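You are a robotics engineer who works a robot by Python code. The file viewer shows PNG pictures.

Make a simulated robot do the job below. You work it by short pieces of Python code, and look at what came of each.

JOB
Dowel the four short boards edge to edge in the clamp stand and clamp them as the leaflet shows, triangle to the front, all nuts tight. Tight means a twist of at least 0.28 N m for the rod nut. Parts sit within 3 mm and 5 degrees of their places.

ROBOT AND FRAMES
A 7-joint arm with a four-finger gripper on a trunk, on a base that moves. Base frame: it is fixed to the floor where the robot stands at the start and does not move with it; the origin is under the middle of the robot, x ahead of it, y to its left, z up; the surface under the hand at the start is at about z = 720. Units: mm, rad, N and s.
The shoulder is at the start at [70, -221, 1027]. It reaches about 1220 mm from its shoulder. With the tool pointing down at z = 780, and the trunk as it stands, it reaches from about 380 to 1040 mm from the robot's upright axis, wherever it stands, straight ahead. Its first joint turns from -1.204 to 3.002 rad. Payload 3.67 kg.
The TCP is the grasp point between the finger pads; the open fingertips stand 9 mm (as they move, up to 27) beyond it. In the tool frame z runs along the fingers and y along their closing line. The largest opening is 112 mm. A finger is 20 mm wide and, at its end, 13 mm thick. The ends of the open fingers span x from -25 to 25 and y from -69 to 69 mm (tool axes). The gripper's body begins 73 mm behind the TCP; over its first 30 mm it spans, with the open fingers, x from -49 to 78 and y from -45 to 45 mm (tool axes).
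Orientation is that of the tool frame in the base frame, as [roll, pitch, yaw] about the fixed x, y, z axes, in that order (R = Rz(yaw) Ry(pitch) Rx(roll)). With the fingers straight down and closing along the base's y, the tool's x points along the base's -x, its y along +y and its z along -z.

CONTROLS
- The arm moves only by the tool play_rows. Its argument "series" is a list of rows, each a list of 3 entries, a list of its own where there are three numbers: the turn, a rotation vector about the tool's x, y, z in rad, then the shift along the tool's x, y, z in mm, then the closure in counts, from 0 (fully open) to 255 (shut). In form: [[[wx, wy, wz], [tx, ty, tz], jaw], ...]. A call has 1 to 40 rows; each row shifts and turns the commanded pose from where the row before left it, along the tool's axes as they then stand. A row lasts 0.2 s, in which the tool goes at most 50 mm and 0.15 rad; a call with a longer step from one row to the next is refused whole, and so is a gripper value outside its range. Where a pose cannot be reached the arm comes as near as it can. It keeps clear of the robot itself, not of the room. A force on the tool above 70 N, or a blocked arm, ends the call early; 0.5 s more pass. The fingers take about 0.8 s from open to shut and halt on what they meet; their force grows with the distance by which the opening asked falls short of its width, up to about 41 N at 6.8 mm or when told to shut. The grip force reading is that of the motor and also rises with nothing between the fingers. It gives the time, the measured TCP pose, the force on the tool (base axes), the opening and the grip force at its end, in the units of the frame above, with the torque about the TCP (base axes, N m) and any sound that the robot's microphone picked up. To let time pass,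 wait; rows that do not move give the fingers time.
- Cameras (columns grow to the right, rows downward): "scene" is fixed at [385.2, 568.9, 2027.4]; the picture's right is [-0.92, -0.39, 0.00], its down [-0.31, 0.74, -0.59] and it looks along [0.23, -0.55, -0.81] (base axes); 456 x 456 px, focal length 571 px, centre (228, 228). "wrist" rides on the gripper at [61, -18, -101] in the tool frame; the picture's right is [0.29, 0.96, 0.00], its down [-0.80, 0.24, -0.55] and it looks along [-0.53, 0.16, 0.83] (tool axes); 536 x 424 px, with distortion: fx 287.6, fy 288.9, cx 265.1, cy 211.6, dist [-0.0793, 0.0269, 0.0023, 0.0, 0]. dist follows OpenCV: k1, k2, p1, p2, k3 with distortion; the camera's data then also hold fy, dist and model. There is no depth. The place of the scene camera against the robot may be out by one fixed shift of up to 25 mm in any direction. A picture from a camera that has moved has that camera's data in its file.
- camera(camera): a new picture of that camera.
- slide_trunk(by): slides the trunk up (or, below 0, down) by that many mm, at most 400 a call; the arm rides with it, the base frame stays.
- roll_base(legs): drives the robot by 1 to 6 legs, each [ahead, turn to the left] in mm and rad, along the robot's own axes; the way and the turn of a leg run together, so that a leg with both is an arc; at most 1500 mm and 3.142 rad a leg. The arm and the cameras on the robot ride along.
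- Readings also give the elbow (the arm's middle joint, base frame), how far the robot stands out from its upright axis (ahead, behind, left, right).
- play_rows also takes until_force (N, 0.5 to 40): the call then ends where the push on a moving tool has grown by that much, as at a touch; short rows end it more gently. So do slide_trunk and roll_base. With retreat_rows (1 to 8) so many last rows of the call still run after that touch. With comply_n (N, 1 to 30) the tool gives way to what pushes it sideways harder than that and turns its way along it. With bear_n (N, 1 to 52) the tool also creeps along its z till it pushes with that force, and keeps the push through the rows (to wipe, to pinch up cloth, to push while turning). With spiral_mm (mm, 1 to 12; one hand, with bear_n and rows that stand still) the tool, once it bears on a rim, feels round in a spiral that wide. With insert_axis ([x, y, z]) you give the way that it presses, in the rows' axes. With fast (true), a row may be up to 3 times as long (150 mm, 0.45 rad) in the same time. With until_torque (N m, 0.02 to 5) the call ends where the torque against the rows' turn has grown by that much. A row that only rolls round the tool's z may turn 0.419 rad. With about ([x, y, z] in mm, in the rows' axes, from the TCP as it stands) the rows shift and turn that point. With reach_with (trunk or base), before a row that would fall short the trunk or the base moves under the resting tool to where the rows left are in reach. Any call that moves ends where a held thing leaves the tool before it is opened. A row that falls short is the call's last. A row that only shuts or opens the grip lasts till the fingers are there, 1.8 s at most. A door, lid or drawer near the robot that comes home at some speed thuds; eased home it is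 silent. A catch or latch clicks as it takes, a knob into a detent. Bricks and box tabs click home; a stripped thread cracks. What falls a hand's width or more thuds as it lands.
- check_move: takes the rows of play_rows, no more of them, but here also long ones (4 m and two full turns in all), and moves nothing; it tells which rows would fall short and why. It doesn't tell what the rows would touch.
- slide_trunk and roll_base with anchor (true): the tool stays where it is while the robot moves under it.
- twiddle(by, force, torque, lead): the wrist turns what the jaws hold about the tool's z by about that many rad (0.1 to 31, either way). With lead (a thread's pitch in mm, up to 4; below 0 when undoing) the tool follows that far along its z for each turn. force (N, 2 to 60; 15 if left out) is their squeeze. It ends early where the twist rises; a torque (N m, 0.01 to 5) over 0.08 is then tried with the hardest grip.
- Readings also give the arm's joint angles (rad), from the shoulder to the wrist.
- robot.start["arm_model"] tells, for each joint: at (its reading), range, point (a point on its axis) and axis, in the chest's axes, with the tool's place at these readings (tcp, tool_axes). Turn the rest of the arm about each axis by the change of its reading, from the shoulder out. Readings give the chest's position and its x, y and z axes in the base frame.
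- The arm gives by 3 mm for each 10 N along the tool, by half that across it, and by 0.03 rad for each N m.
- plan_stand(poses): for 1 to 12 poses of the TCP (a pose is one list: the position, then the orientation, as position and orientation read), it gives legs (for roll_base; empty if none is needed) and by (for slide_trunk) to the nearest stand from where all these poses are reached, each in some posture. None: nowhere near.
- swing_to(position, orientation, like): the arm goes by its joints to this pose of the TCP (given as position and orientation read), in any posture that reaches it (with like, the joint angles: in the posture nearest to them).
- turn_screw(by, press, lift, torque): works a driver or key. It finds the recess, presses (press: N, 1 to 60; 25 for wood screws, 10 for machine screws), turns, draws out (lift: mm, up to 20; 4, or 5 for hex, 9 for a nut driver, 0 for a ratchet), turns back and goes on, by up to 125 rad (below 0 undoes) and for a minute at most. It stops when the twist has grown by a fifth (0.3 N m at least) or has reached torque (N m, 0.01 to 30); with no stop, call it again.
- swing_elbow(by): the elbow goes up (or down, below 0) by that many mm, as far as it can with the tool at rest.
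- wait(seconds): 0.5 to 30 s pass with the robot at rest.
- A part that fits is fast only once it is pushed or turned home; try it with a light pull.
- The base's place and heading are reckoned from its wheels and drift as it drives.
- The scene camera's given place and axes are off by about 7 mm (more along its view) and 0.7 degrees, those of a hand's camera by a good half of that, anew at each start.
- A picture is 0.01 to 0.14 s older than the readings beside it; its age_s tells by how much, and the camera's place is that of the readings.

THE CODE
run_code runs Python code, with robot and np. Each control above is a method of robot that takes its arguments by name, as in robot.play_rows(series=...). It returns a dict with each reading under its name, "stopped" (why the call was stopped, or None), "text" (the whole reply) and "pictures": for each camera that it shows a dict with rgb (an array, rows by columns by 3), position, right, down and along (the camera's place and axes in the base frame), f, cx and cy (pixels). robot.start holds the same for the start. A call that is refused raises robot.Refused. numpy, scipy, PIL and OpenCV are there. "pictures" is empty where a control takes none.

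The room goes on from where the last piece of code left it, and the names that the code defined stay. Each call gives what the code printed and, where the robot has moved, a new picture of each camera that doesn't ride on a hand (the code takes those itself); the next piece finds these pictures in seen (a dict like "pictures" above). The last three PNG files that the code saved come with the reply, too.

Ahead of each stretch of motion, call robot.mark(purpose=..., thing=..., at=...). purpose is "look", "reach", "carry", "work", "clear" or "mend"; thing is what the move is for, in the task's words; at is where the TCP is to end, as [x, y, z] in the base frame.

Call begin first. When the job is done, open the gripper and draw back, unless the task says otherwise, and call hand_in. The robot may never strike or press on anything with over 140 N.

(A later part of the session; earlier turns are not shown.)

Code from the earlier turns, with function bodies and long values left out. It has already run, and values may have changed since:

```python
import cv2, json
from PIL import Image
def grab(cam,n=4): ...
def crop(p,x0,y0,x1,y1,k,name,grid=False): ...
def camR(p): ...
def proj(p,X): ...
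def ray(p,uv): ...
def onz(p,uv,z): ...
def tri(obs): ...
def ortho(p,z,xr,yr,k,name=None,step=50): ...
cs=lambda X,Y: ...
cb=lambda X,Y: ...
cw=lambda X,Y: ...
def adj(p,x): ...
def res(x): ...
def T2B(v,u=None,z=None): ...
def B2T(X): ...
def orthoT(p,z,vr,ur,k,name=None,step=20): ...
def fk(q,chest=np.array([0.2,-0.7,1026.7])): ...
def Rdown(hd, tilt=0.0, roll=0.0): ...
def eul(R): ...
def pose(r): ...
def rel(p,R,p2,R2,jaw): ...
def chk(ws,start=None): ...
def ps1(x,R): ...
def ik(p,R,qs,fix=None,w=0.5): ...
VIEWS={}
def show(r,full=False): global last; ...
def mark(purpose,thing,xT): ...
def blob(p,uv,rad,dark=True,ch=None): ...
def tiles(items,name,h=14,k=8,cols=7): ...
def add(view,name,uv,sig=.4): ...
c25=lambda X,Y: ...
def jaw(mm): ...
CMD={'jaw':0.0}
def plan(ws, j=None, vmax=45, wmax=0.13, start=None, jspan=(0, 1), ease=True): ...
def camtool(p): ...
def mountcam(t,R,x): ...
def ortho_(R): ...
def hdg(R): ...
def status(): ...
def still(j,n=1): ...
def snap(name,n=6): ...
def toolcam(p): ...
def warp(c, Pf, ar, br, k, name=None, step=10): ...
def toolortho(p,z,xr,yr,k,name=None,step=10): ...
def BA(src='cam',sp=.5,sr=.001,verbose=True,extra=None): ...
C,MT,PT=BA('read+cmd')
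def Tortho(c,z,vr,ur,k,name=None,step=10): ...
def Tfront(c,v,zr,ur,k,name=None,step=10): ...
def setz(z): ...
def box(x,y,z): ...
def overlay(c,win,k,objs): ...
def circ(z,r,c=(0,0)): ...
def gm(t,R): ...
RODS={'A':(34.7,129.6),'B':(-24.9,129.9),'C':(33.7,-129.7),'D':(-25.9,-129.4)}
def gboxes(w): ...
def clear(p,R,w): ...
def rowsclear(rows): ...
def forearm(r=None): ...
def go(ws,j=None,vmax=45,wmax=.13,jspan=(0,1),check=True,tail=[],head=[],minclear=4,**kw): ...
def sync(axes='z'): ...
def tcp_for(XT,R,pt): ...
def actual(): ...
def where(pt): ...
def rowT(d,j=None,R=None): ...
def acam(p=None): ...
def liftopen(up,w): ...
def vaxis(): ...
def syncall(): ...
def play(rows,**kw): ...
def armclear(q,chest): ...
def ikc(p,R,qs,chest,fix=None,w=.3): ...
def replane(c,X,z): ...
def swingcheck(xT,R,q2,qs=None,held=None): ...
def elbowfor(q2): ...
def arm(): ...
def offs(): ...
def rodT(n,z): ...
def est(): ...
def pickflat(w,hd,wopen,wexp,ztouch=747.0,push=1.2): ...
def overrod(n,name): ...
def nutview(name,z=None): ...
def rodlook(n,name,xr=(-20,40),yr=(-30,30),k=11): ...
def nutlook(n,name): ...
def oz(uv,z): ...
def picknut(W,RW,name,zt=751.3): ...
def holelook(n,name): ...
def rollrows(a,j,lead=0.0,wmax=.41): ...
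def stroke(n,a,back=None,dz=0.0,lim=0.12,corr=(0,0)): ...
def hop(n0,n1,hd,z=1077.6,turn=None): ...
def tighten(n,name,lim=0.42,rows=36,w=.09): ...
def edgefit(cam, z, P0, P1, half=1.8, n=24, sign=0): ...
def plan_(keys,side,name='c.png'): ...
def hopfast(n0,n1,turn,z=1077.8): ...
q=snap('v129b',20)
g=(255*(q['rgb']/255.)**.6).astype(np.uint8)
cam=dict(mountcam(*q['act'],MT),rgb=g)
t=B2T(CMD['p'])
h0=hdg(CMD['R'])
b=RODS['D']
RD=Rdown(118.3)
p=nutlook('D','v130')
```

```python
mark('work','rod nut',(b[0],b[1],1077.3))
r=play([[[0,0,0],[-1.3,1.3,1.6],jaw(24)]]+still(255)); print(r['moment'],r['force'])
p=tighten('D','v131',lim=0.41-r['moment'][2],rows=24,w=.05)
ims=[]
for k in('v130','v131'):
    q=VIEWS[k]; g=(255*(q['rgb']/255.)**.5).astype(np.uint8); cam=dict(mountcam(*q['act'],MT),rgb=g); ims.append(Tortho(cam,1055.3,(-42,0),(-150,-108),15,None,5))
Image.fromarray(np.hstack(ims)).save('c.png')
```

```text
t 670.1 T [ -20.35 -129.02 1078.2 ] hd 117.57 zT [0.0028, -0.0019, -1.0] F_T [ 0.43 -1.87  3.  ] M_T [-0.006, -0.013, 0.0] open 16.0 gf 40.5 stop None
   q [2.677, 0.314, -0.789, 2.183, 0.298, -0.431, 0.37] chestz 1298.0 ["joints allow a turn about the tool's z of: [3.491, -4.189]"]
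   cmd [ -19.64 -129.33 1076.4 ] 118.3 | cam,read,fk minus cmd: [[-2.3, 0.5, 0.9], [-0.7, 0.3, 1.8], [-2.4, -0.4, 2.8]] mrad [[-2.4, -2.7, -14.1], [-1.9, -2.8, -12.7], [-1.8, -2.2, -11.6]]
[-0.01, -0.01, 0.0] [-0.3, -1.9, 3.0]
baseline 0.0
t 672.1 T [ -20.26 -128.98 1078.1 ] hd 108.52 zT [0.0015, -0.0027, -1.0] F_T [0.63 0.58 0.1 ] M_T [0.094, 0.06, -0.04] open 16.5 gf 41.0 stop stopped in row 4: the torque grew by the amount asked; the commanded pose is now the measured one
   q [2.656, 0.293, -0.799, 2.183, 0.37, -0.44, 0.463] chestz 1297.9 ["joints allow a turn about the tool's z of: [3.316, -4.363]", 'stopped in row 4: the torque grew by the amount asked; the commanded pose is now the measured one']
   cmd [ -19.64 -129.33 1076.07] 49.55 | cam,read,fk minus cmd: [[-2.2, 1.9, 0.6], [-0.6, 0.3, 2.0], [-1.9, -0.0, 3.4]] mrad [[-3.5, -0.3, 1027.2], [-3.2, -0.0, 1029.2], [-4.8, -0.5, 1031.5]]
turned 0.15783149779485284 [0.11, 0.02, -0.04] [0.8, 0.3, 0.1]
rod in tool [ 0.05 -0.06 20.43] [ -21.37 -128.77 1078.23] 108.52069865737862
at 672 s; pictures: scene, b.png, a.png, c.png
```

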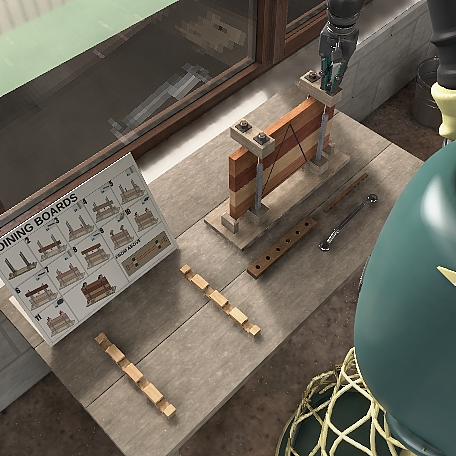

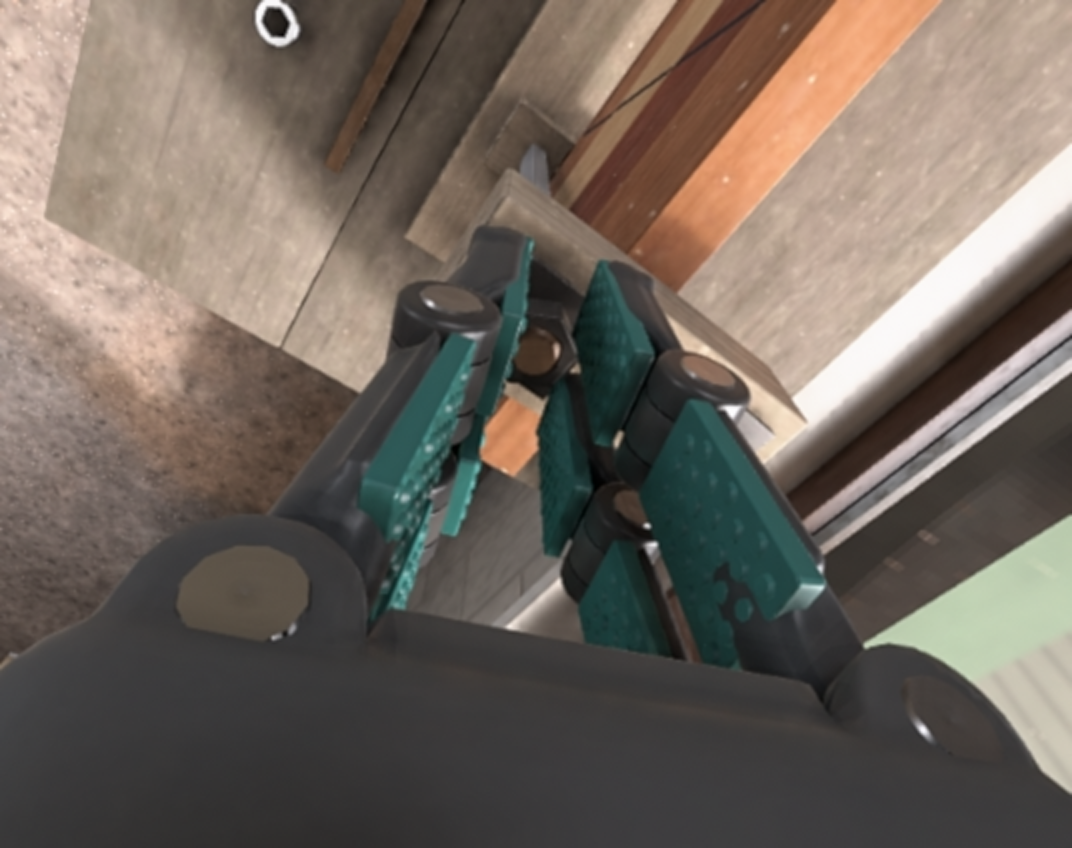

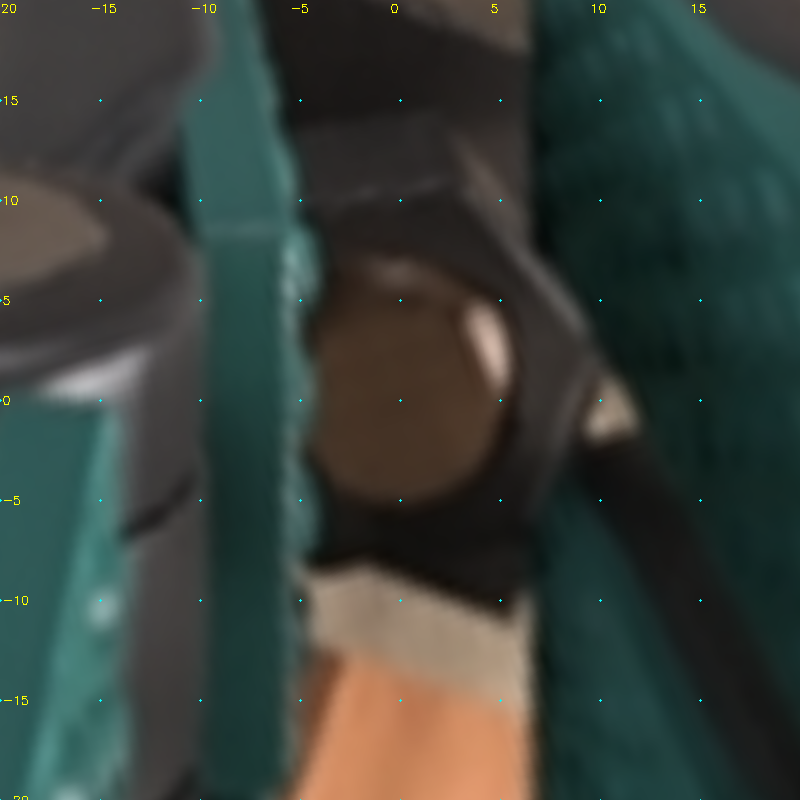

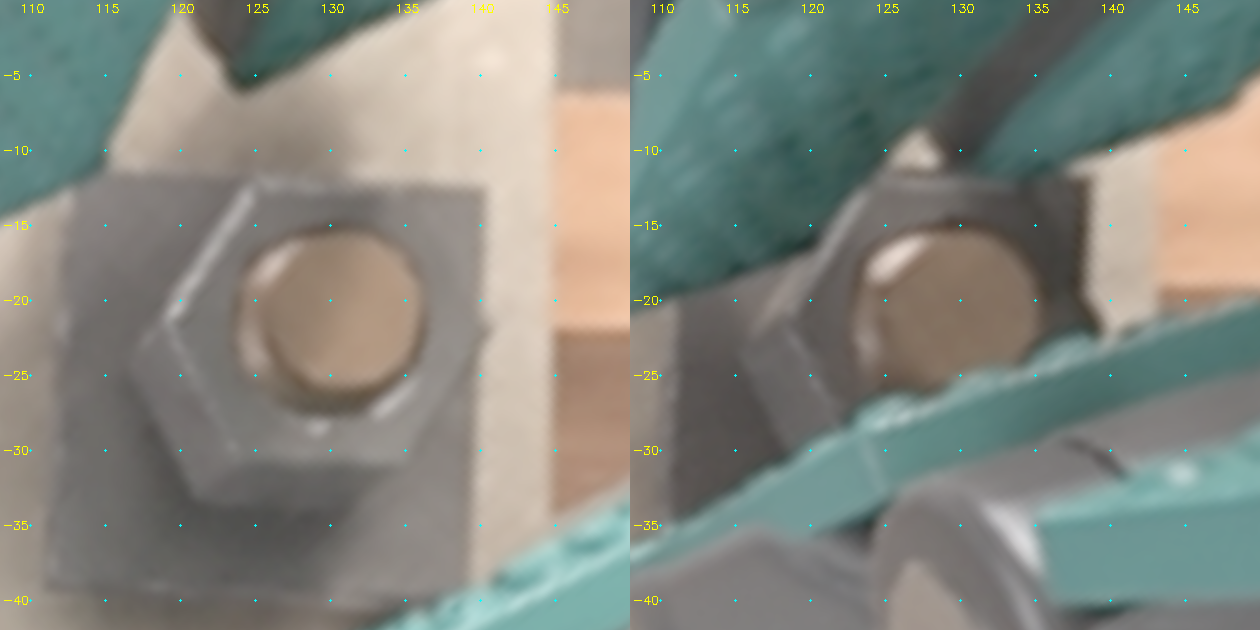

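```python
mark('reach','rod nut',(RODS['C'][0],RODS['C'][1],1077.5))
r=hop('D','C',93.7,z=1077.5,turn=93.7-hdg(CMD['R']))
p=nutlook('C','v132')
```

```text
t 674.9 T [  39.11 -128.29 1076.9 ] hd 93.68 zT [0.0016, 0.0001, -1.0] F_T [ 0.69 -0.91 -0.4 ] M_T [-0.011, -0.026, -0.02] open 29.3 gf 0.1 stop None
   q [2.545, 0.26, -0.782, 2.049, 0.496, -0.541, 0.672] chestz 1297.9 ["joints allow a turn about the tool's z of: [2.967, -4.712]"]
   cmd [  38.6 -128.9 1077.5] 93.7 | cam,read,fk minus cmd: [[0.1, 0.3, 0.3], [0.5, 0.6, -0.6], [1.2, -1.0, 1.0]] mrad [[-2.1, -1.6, -2.2], [0.1, -1.6, -0.4], [-1.7, -4.6, -1.1]]
rod in tool [ 0.17 -0.4  19.94] [  38.96 -129.02 1077.74] 93.62847200776747
at 675 s; pictures: scene, b.png, a.png
```

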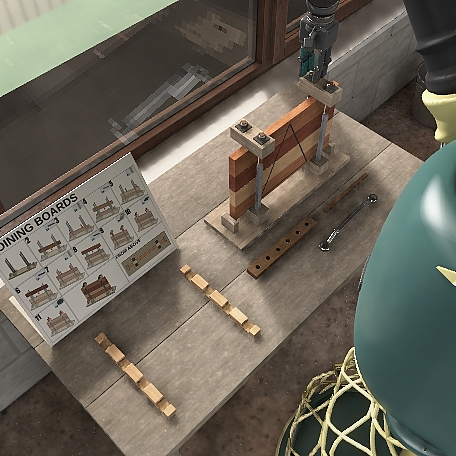

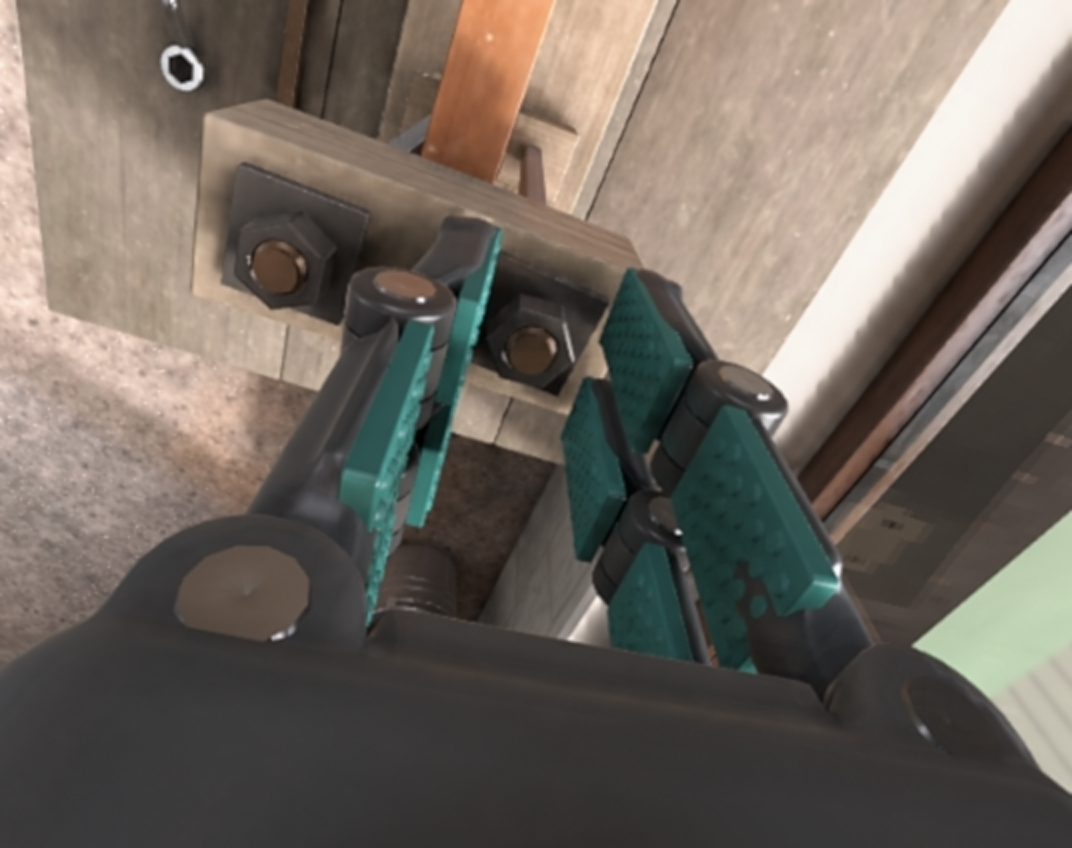

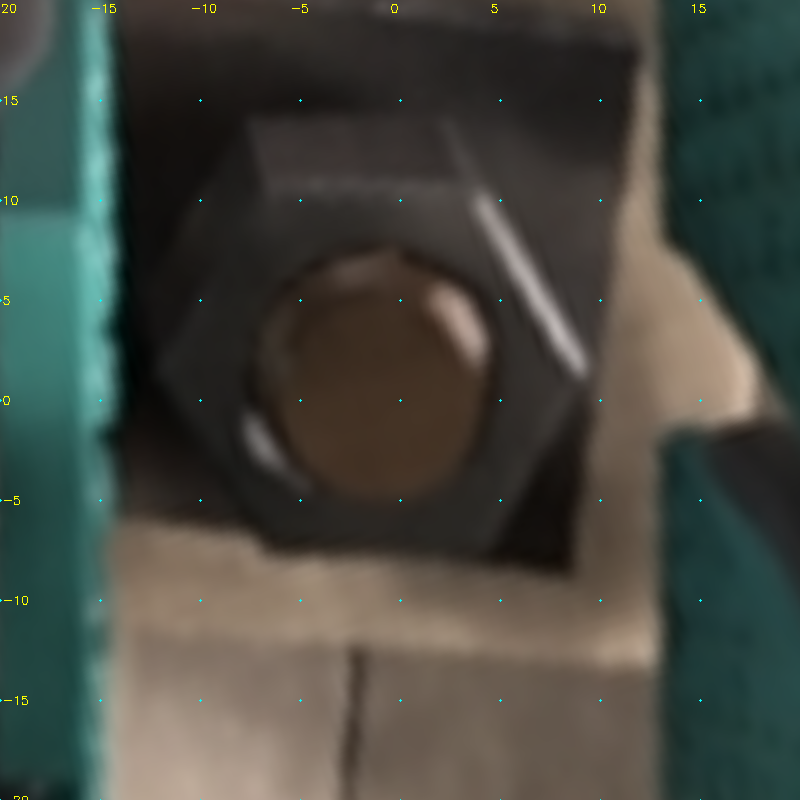

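```python
mark('work','rod nut',(RODS['C'][0],RODS['C'][1],1077.3))
r=play([[[0,0,0],[0.2,-0.7,0],jaw(22)]]+still(255)); print(r['moment'],r['force'])
p=tighten('C','v133',lim=0.39-r['moment'][2],rows=8,w=.04)
ims=[]
for k in('v132','v133'):
    q=VIEWS[k]; g=(255*(q['rgb']/255.)**.5).astype(np.uint8); cam=dict(mountcam(*q['act'],MT),rgb=g); ims.append(Tortho(cam,1055.3,(18,60),(-150,-108),15,None,5))
Image.fromarray(np.hstack(ims)).save('c.png')
```

```text
t 675.9 T [  38.74 -128.98 1077.9 ] hd 93.68 zT [0.0016, 0.0001, -1.0] F_T [-1.82  0.24  1.1 ] M_T [-0.026, 0.011, 0.03] open 15.9 gf 40.9 stop None
   q [2.545, 0.26, -0.782, 2.051, 0.494, -0.541, 0.672] chestz 1297.9 ["joints allow a turn about the tool's z of: [2.967, -4.712]"]
   cmd [  37.89 -128.75 1077.5 ] 93.7 | cam,read,fk minus cmd: [[0.9, 0.6, -2.2], [0.8, -0.2, 0.4], [0.5, -1.1, 0.4]] mrad [[-1.0, -0.9, -3.6], [0.1, -1.6, -0.4], [-1.6, -2.0, 0.0]]
[-0.02, 0.02, 0.03] [-1.6, 0.9, 1.1]
baseline 0.03
t 677.9 T [  38.72 -129.2  1078.  ] hd 86.63 zT [0.0039, 0.0058, -1.0] F_T [-1.9   2.57  1.8 ] M_T [0.011, -0.082, -0.06] open 16.6 gf 40.8 stop stopped in row 4: the torque grew by the amount asked; the commanded pose is now the measured one
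   q [2.529, 0.25, -0.794, 2.049, 0.546, -0.557, 0.75] chestz 1298.0 ["joints allow a turn about the tool's z of: [2.793, -4.887]", 'stopped in row 4: the torque grew by the amount asked; the commanded pose is now the measured one']
   cmd [  37.89 -128.75 1077.41] 75.37 | cam,read,fk minus cmd: [[0.8, 0.4, -2.1], [0.8, -0.5, 0.6], [0.2, -1.4, -0.4]] mrad [[6.4, -3.2, 193.1], [5.4, -4.5, 196.6], [6.2, -2.4, 194.3]]
turned 0.12397865780775891 [-0.02, -0.08, -0.06] [-0.8, 3.1, 1.8]
rod in tool [ 0.36  0.24 19.21] [  38.29 -129.37 1077.01] 86.52068874823523
at 678 s; pictures: scene, b.png, a.png, c.png
```

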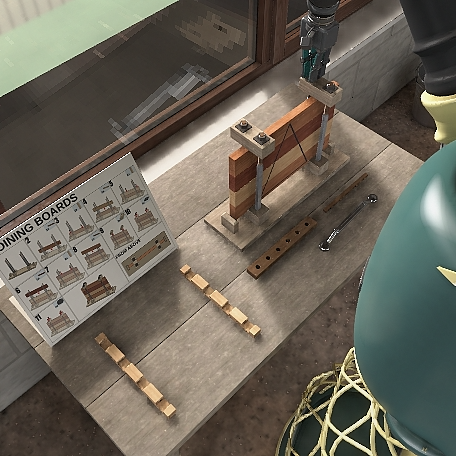

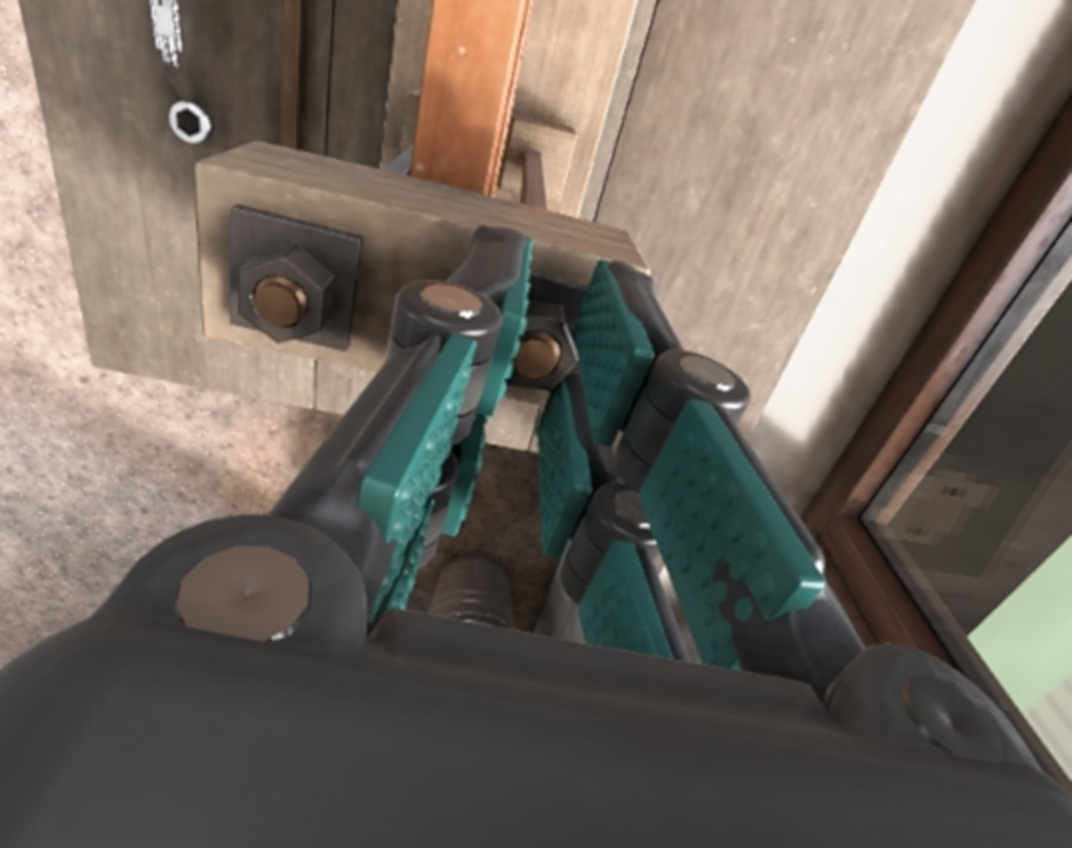

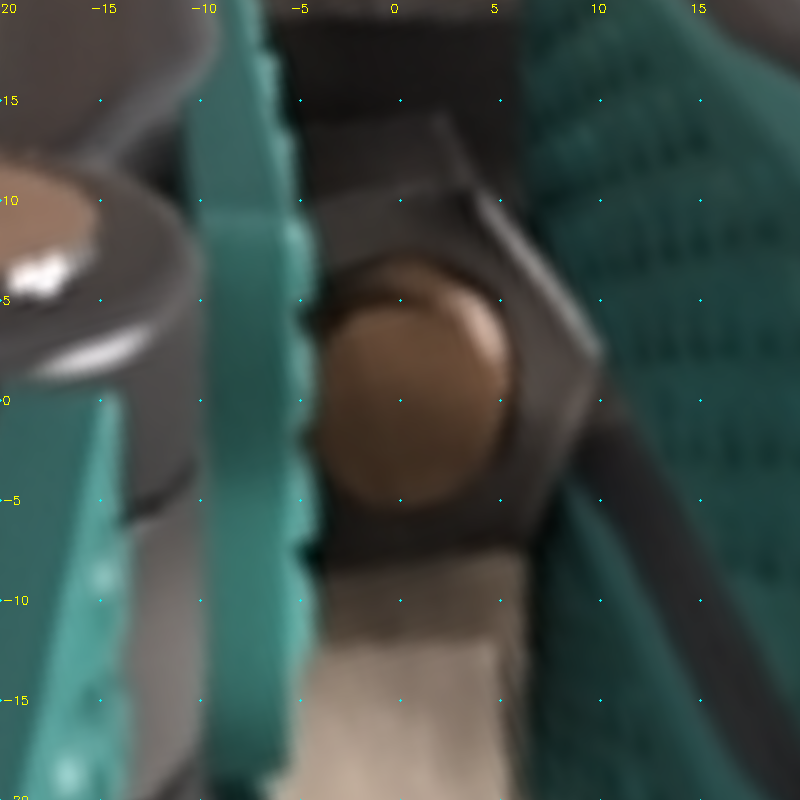

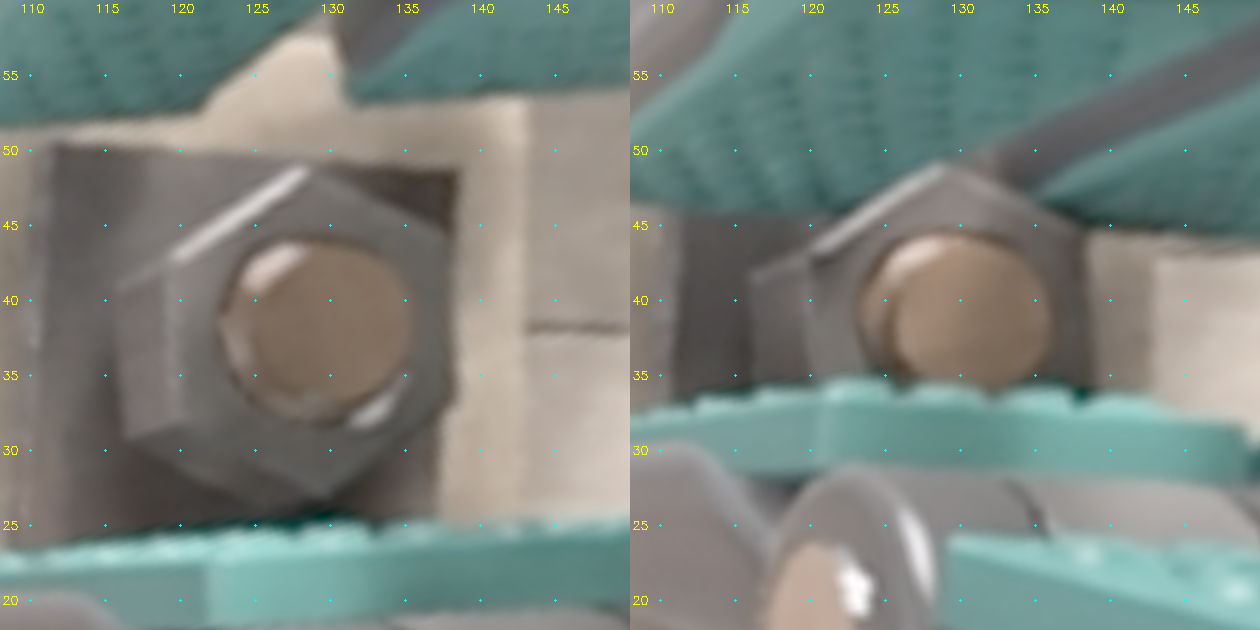

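```python
mark('clear','rod nut',(38.5,-129,1130))
t=B2T(CMD['p']); h0=hdg(CMD['R'])
play([rel(CMD['p'],CMD['R'],CMD['p'],Rdown(h0),jaw(34))])
r=go([((t[0],t[1],1098),Rdown(h0)),((t[0]-30,t[1],1135),Rdown(h0))],j=jaw(100),jspan=(.35,1),vmax=25,minclear=-99)
q=snap('v134',20); q['act']=actual(); g=(255*(q['rgb']/255.)**.6).astype(np.uint8); cam=dict(mountcam(*q['act'],MT),rgb=g)
Tortho(cam,1046.2,(-50,68),(-158,-100),10,'c.png',5); Image.fromarray(cv2.resize(q['rgb'],None,fx=2,fy=2,interpolation=cv2.INTER_CUBIC)).save('b.png')
Tortho(cam,1057.8,(-30,48),(-140,-118),14,'a.png',5);
```

```text
t 678.6 T [  38.24 -129.08 1077.6 ] hd 86.52 zT [0.0042, -0.0073, -1.0] F_T [ 0.74  0.3  -0.1 ] M_T [-0.022, 0.002, 0.03] open 34.0 gf 0.0 stop None
   q [2.525, 0.241, -0.794, 2.054, 0.546, -0.548, 0.754] chestz 1297.9 ["joints allow a turn about the tool's z of: [2.793, -4.887]"]
   cmd [  38.29 -129.37 1077.01] 86.52 | cam,read,fk minus cmd: [[-0.2, 0.3, -1.6], [-0.0, 0.3, 0.6], [-0.9, -0.8, -0.2]] mrad [[-7.8, -2.4, -0.3], [-7.3, -4.2, -0.1], [-6.6, -2.1, -0.6]]
rows 4 rod clearance (-6.0, 'tip', 0)
t 680.0 T [   7.19 -129.65 1134.9 ] hd 86.52 zT [0.0043, -0.0053, -1.0] F_T [ 0.07 -0.19 -0.1 ] M_T [-0.004, 0.009, 0.01] open 100.2 gf 0.1 stop None
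   q [2.62, 0.162, -0.864, 2.114, 0.511, -0.62, 0.75] chestz 1297.9 ["joints allow a turn about the tool's z of: [2.793, -4.538]"]
   cmd [   8.29 -129.37 1135.  ] 86.52 | cam,read,fk minus cmd: [[1.1, 1.1, -1.5], [-1.1, -0.3, -0.1], [-1.1, -0.6, 0.3]] mrad [[-6.0, -5.0, -0.6], [-5.3, -4.3, -0.1], [-5.7, -2.5, 0.3]]
   forearm clearance 251.7
at 680 s; pictures: scene, c.png, b.png, a.png
```

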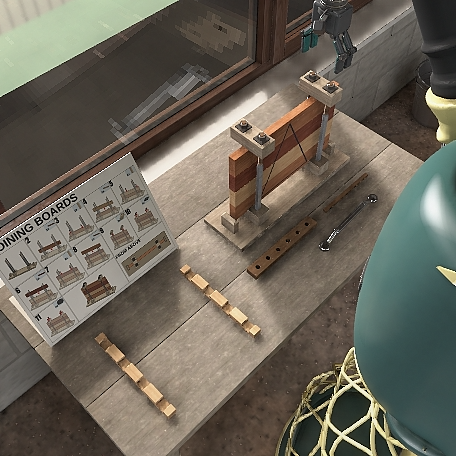

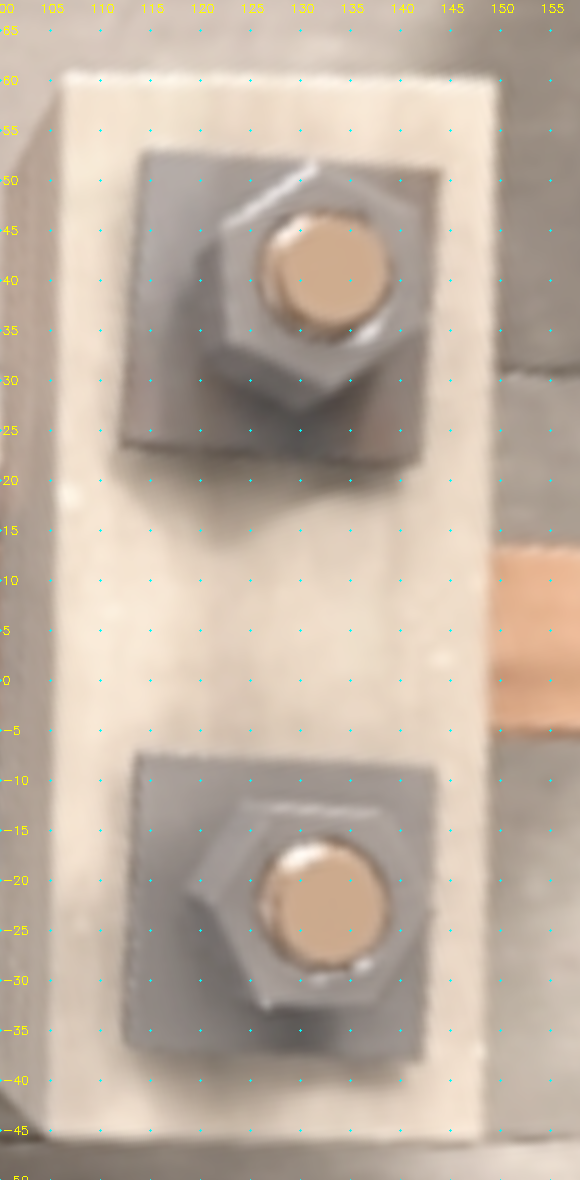

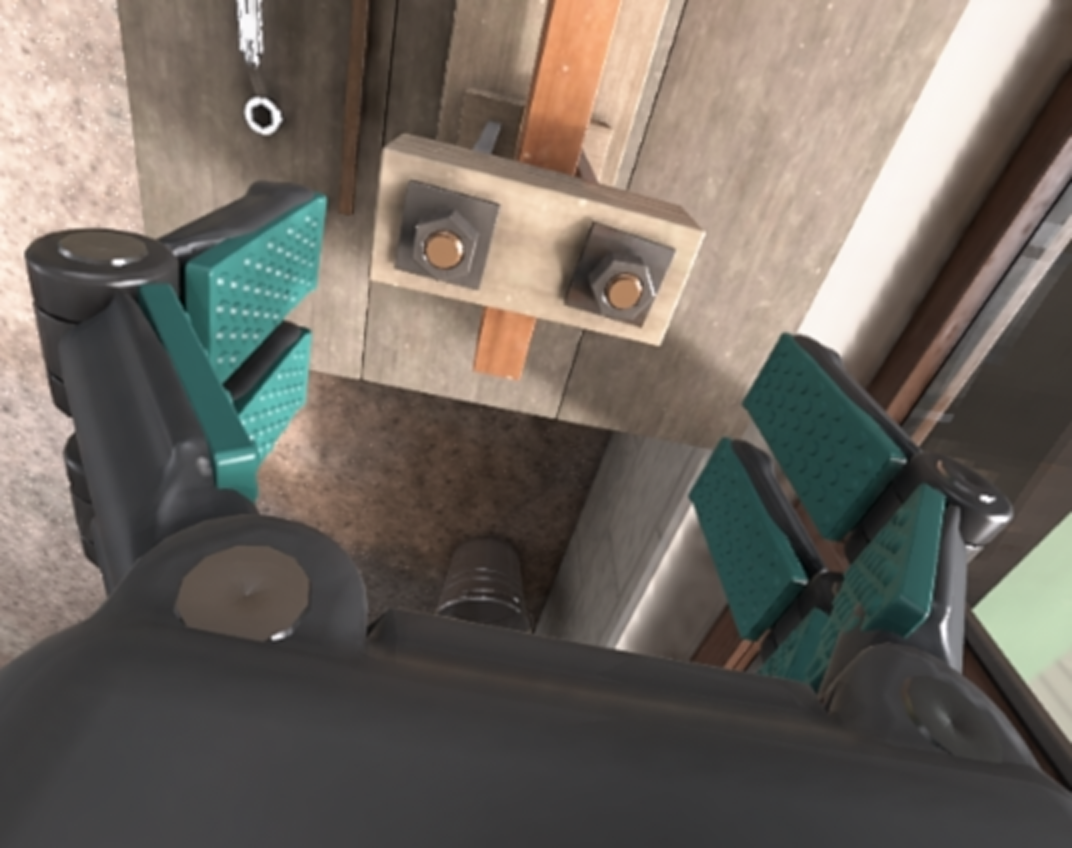

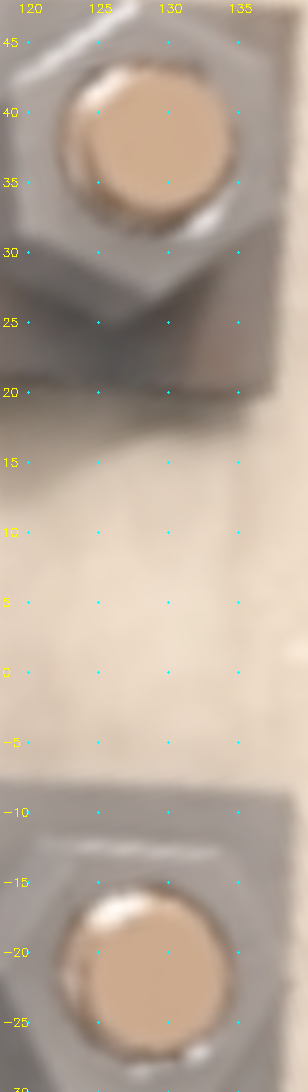

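```python
for nm,a,b_ in (('C back',(52.9,-116),(52.3,-128)),('C left',(25,-112.1),(51,-113.9)),('C right',(23,-142.1),(30,-142.6)),('C right2',(23,-142.1),(50,-144)),('D back',(-7.4,-115),(-8.7,-142)),('D left',(-35,-112.2),(-9,-113.3)),('D right',(-37,-142.3),(-10,-143.6))):
    print(nm,edgefit(cam,1046.2,a,b_,1.3))
print('caul left',edgefit(cam,1042.2,(-44,-105.6),(60,-107),2)); print('caul right',edgefit(cam,1042.2,(-44,-149.6),(60,-151),2))
for n,(v,u) in (('C',(37.8,-129.5)),('D',(-21.8,-129.2))):
    uv=proj(cam,T2B(np.array([[v,u,1057.8]])))[0]; c_=blob(cam,uv,10,dark=False,ch=lambda g:g[...,0]-g[...,2]); print(n,B2T(onz(cam,c_,1057.8)))
print('board front',edgefit(cam,1007,(0,-90),(0,-10),5),'board back',edgefit(cam,1007,(20,-90),(20,-10),4))
```

```text
C back (-94.95, array([  52.61, -122.  ]), 0.115)
C left (-4.18, array([  38.02, -112.74]), 0.066)
C right (-2.52, array([  26.49, -142.45]), 0.131)
C right2 (-4.09, array([  36.49, -143.13]), 0.151)
D back (-92.42, array([  -7.92, -128.51]), 0.094)
D left (-2.68, array([ -21.99, -112.58]), 0.047)
D right (-2.94, array([ -23.51, -143.12]), 0.145)
caul left (-0.86, array([   8.  , -106.27]), 0.094)
caul right (-0.82, array([   8.  , -150.59]), 0.138)
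C [  37.84 -128.83 1057.8 ]
D [ -21.72 -128.77 1057.8 ]
board front (81.73, array([  1.29, -50.  ]), 1.952) board back (83.65, array([ 20.7, -50. ]), 1.479)
at 680 s; pictures: none, as the robot has not moved
```

```python
a=Tortho(cam,1006.5,(-35,55),(-200,60),5,None,10)
q2=VIEWS['v127']; c2=dict(mountcam(*q2['act'],MT),rgb=q2['rgb']); b_=Tortho(c2,1006.5,(-35,55),(-60,200),5,None,10)
q3=VIEWS['v107b']; c3=dict(mountcam(*q3['act'],MT),rgb=q3['rgb']); c_=Tortho(c3,1006.5,(-35,55),(-200,60),5,None,10)
Image.fromarray(np.vstack([a,c_,b_])).save('a.png')
q4=VIEWS['v105']; c4=dict(mountcam(*q4['act'],MT),rgb=q4['rgb'])
s=grab('scene',24); crop(s,180,50,370,270,5,'b.png')
```

```text
at 680 s; pictures: a.png, b.png
```

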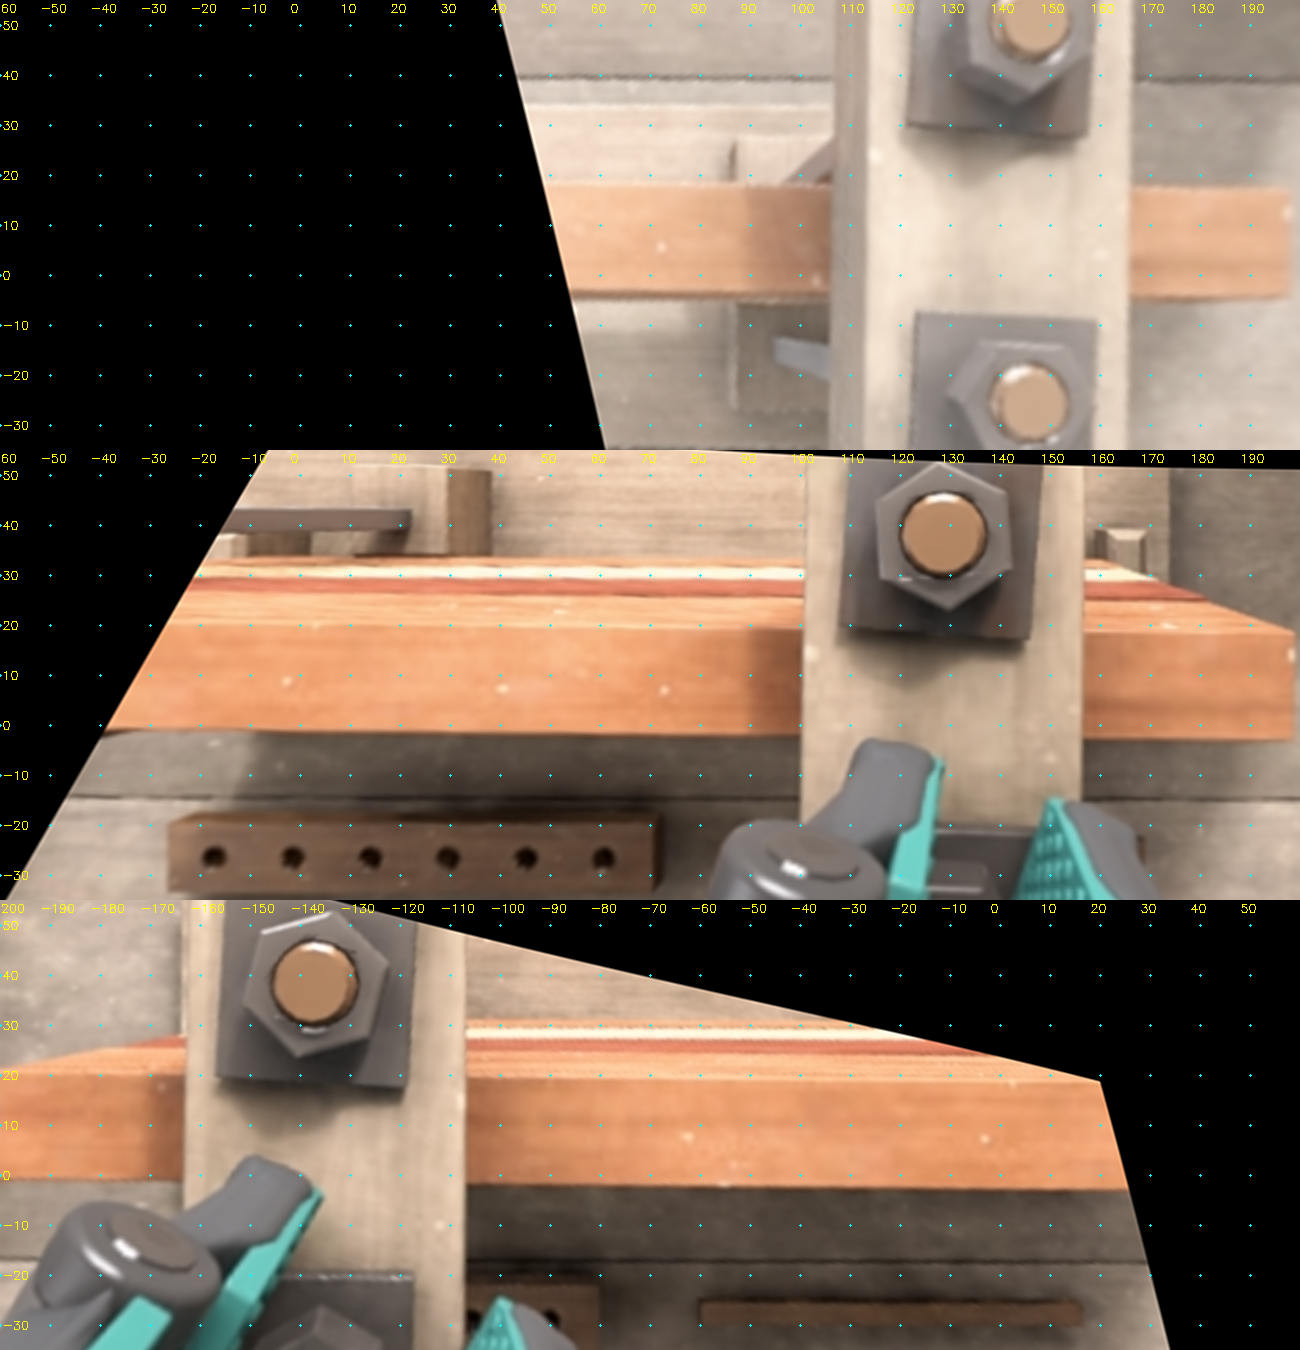

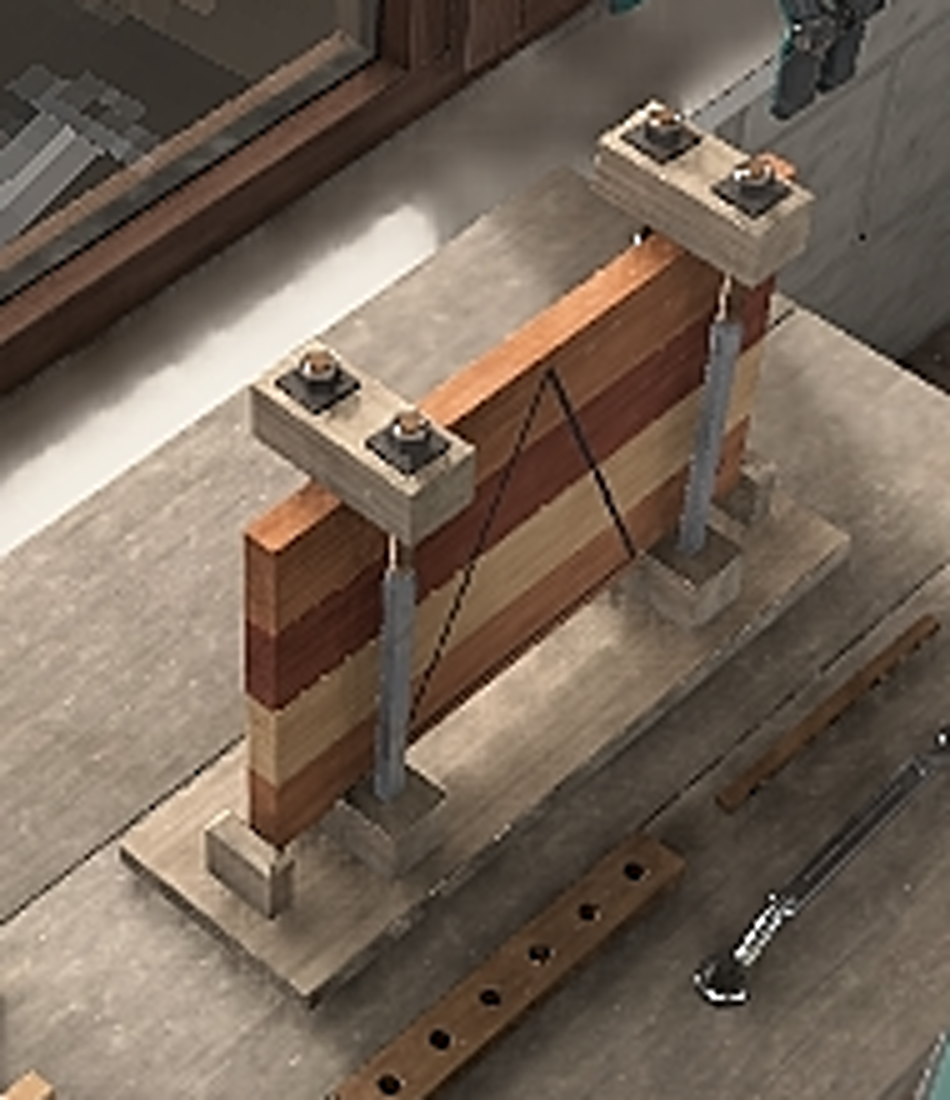

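```python
mark('clear','clamp stand',(-110,-140,1205))
r=go([((-40,-133,1175),Rdown(92)),((-110,-140,1205),Rdown(100))],j=0.0,vmax=38)
s=grab('scene',12); Image.fromarray(cv2.resize(s['rgb'],None,fx=2,fy=2,interpolation=cv2.INTER_CUBIC)).save('a.png')
p=snap('v135',10); Image.fromarray(cv2.resize(p['rgb'],None,fx=2,fy=2,interpolation=cv2.INTER_CUBIC)).save('b.png')
Image.fromarray(cv2.resize(robot.start['pictures']['scene']['rgb'],None,fx=2,fy=2,interpolation=cv2.INTER_CUBIC)).save('c.png')
```

```text
rows 5 rod clearance (48.1, 'tip', 0)
t 682.1 T [-111.57 -139.23 1204.8 ] hd 99.69 zT [-0.0015, -0.0064, -1.0] F_T [-0.35 -0.47 -0.3 ] M_T [-0.034, 0.03, 0.0] open 112.1 gf 0.1 stop None
   q [2.813, 0.038, -1.028, 2.311, 0.419, -0.663, 0.44] chestz 1297.9 ["joints allow a turn about the tool's z of: [3.316, -3.665]"]
   cmd [-110. -140. 1205.] 100.0 | cam,read,fk minus cmd: [[-1.0, 2.7, -0.9], [-1.6, 0.8, -0.2], [-0.9, -0.5, 0.5]] mrad [[-6.6, 1.2, -5.8], [-6.4, 1.5, -5.4], [-8.8, 0.4, -4.4]]
   forearm clearance 331.1
at 682 s; pictures: scene, a.png, b.png, c.png
```

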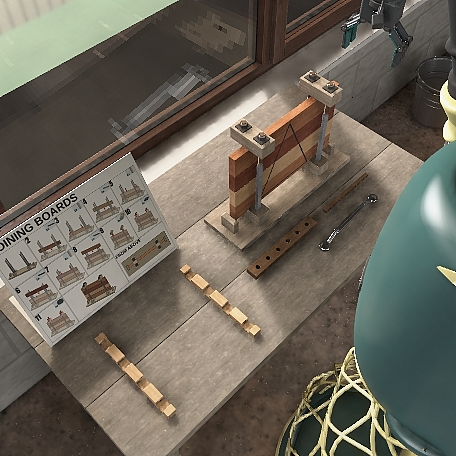

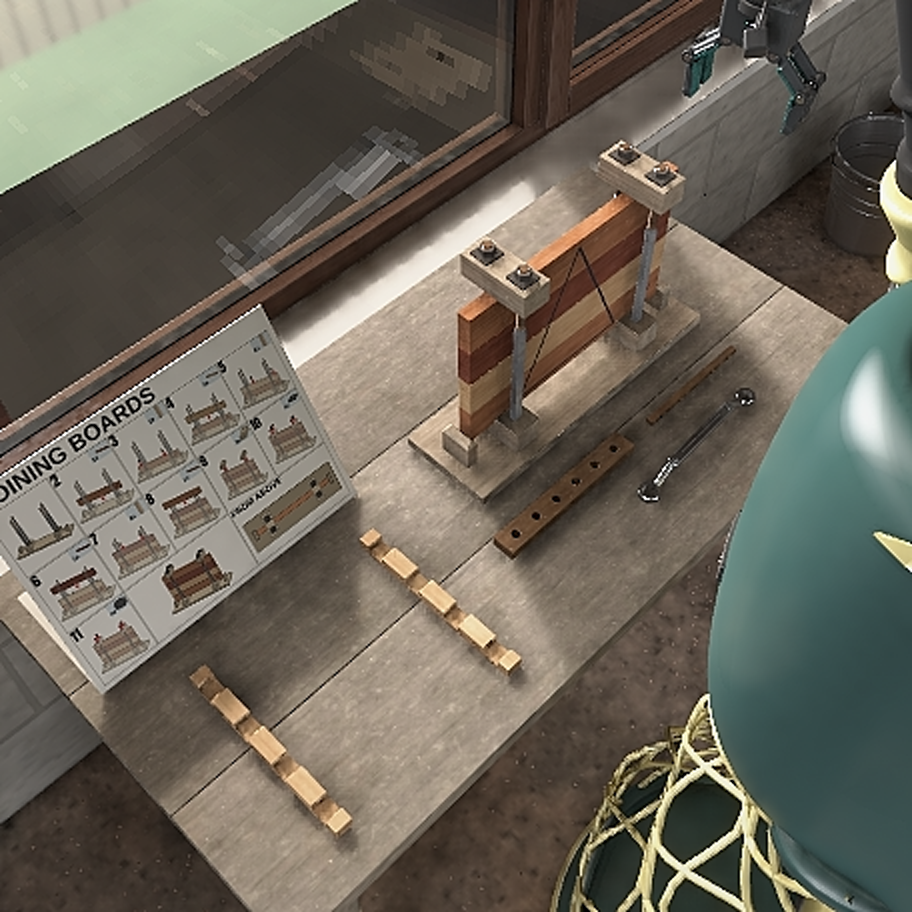

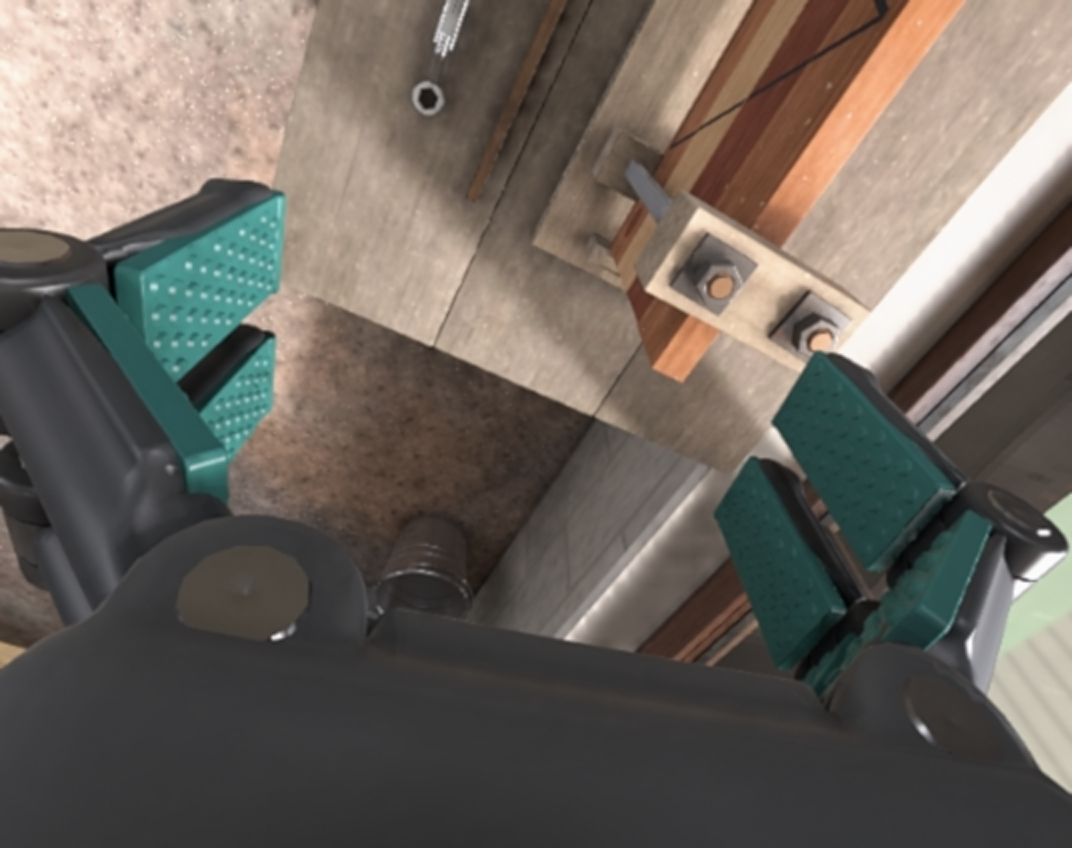

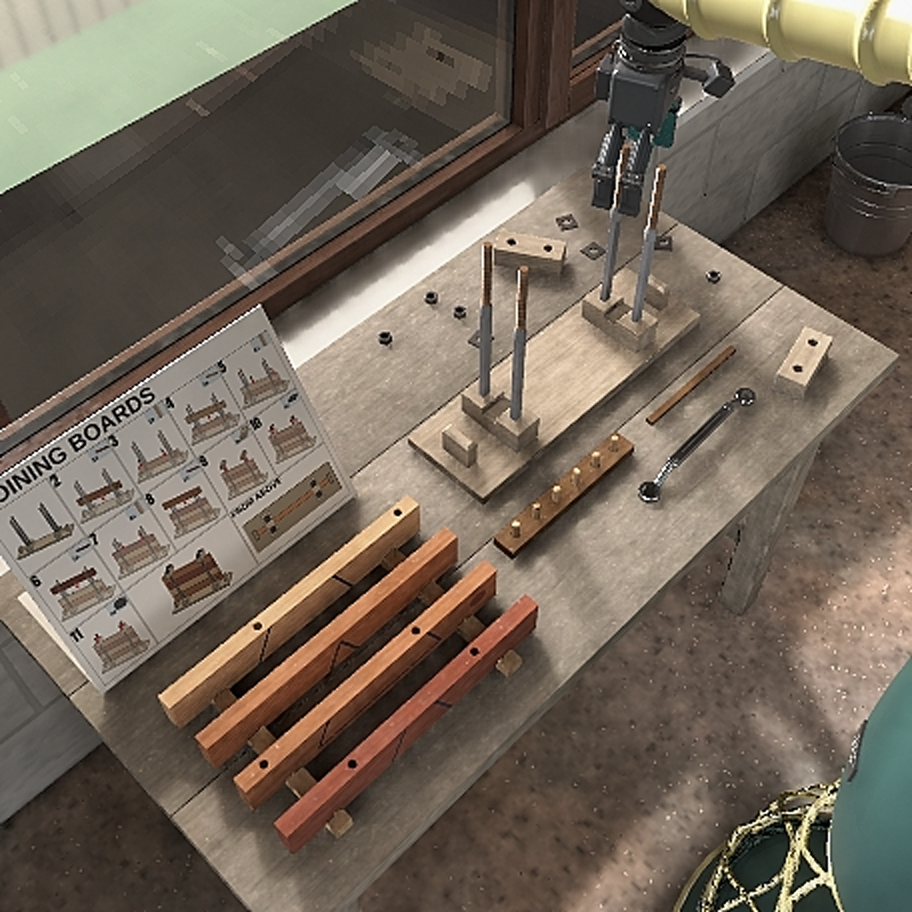

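Request:
hand_in()

```text
Handed in.
```

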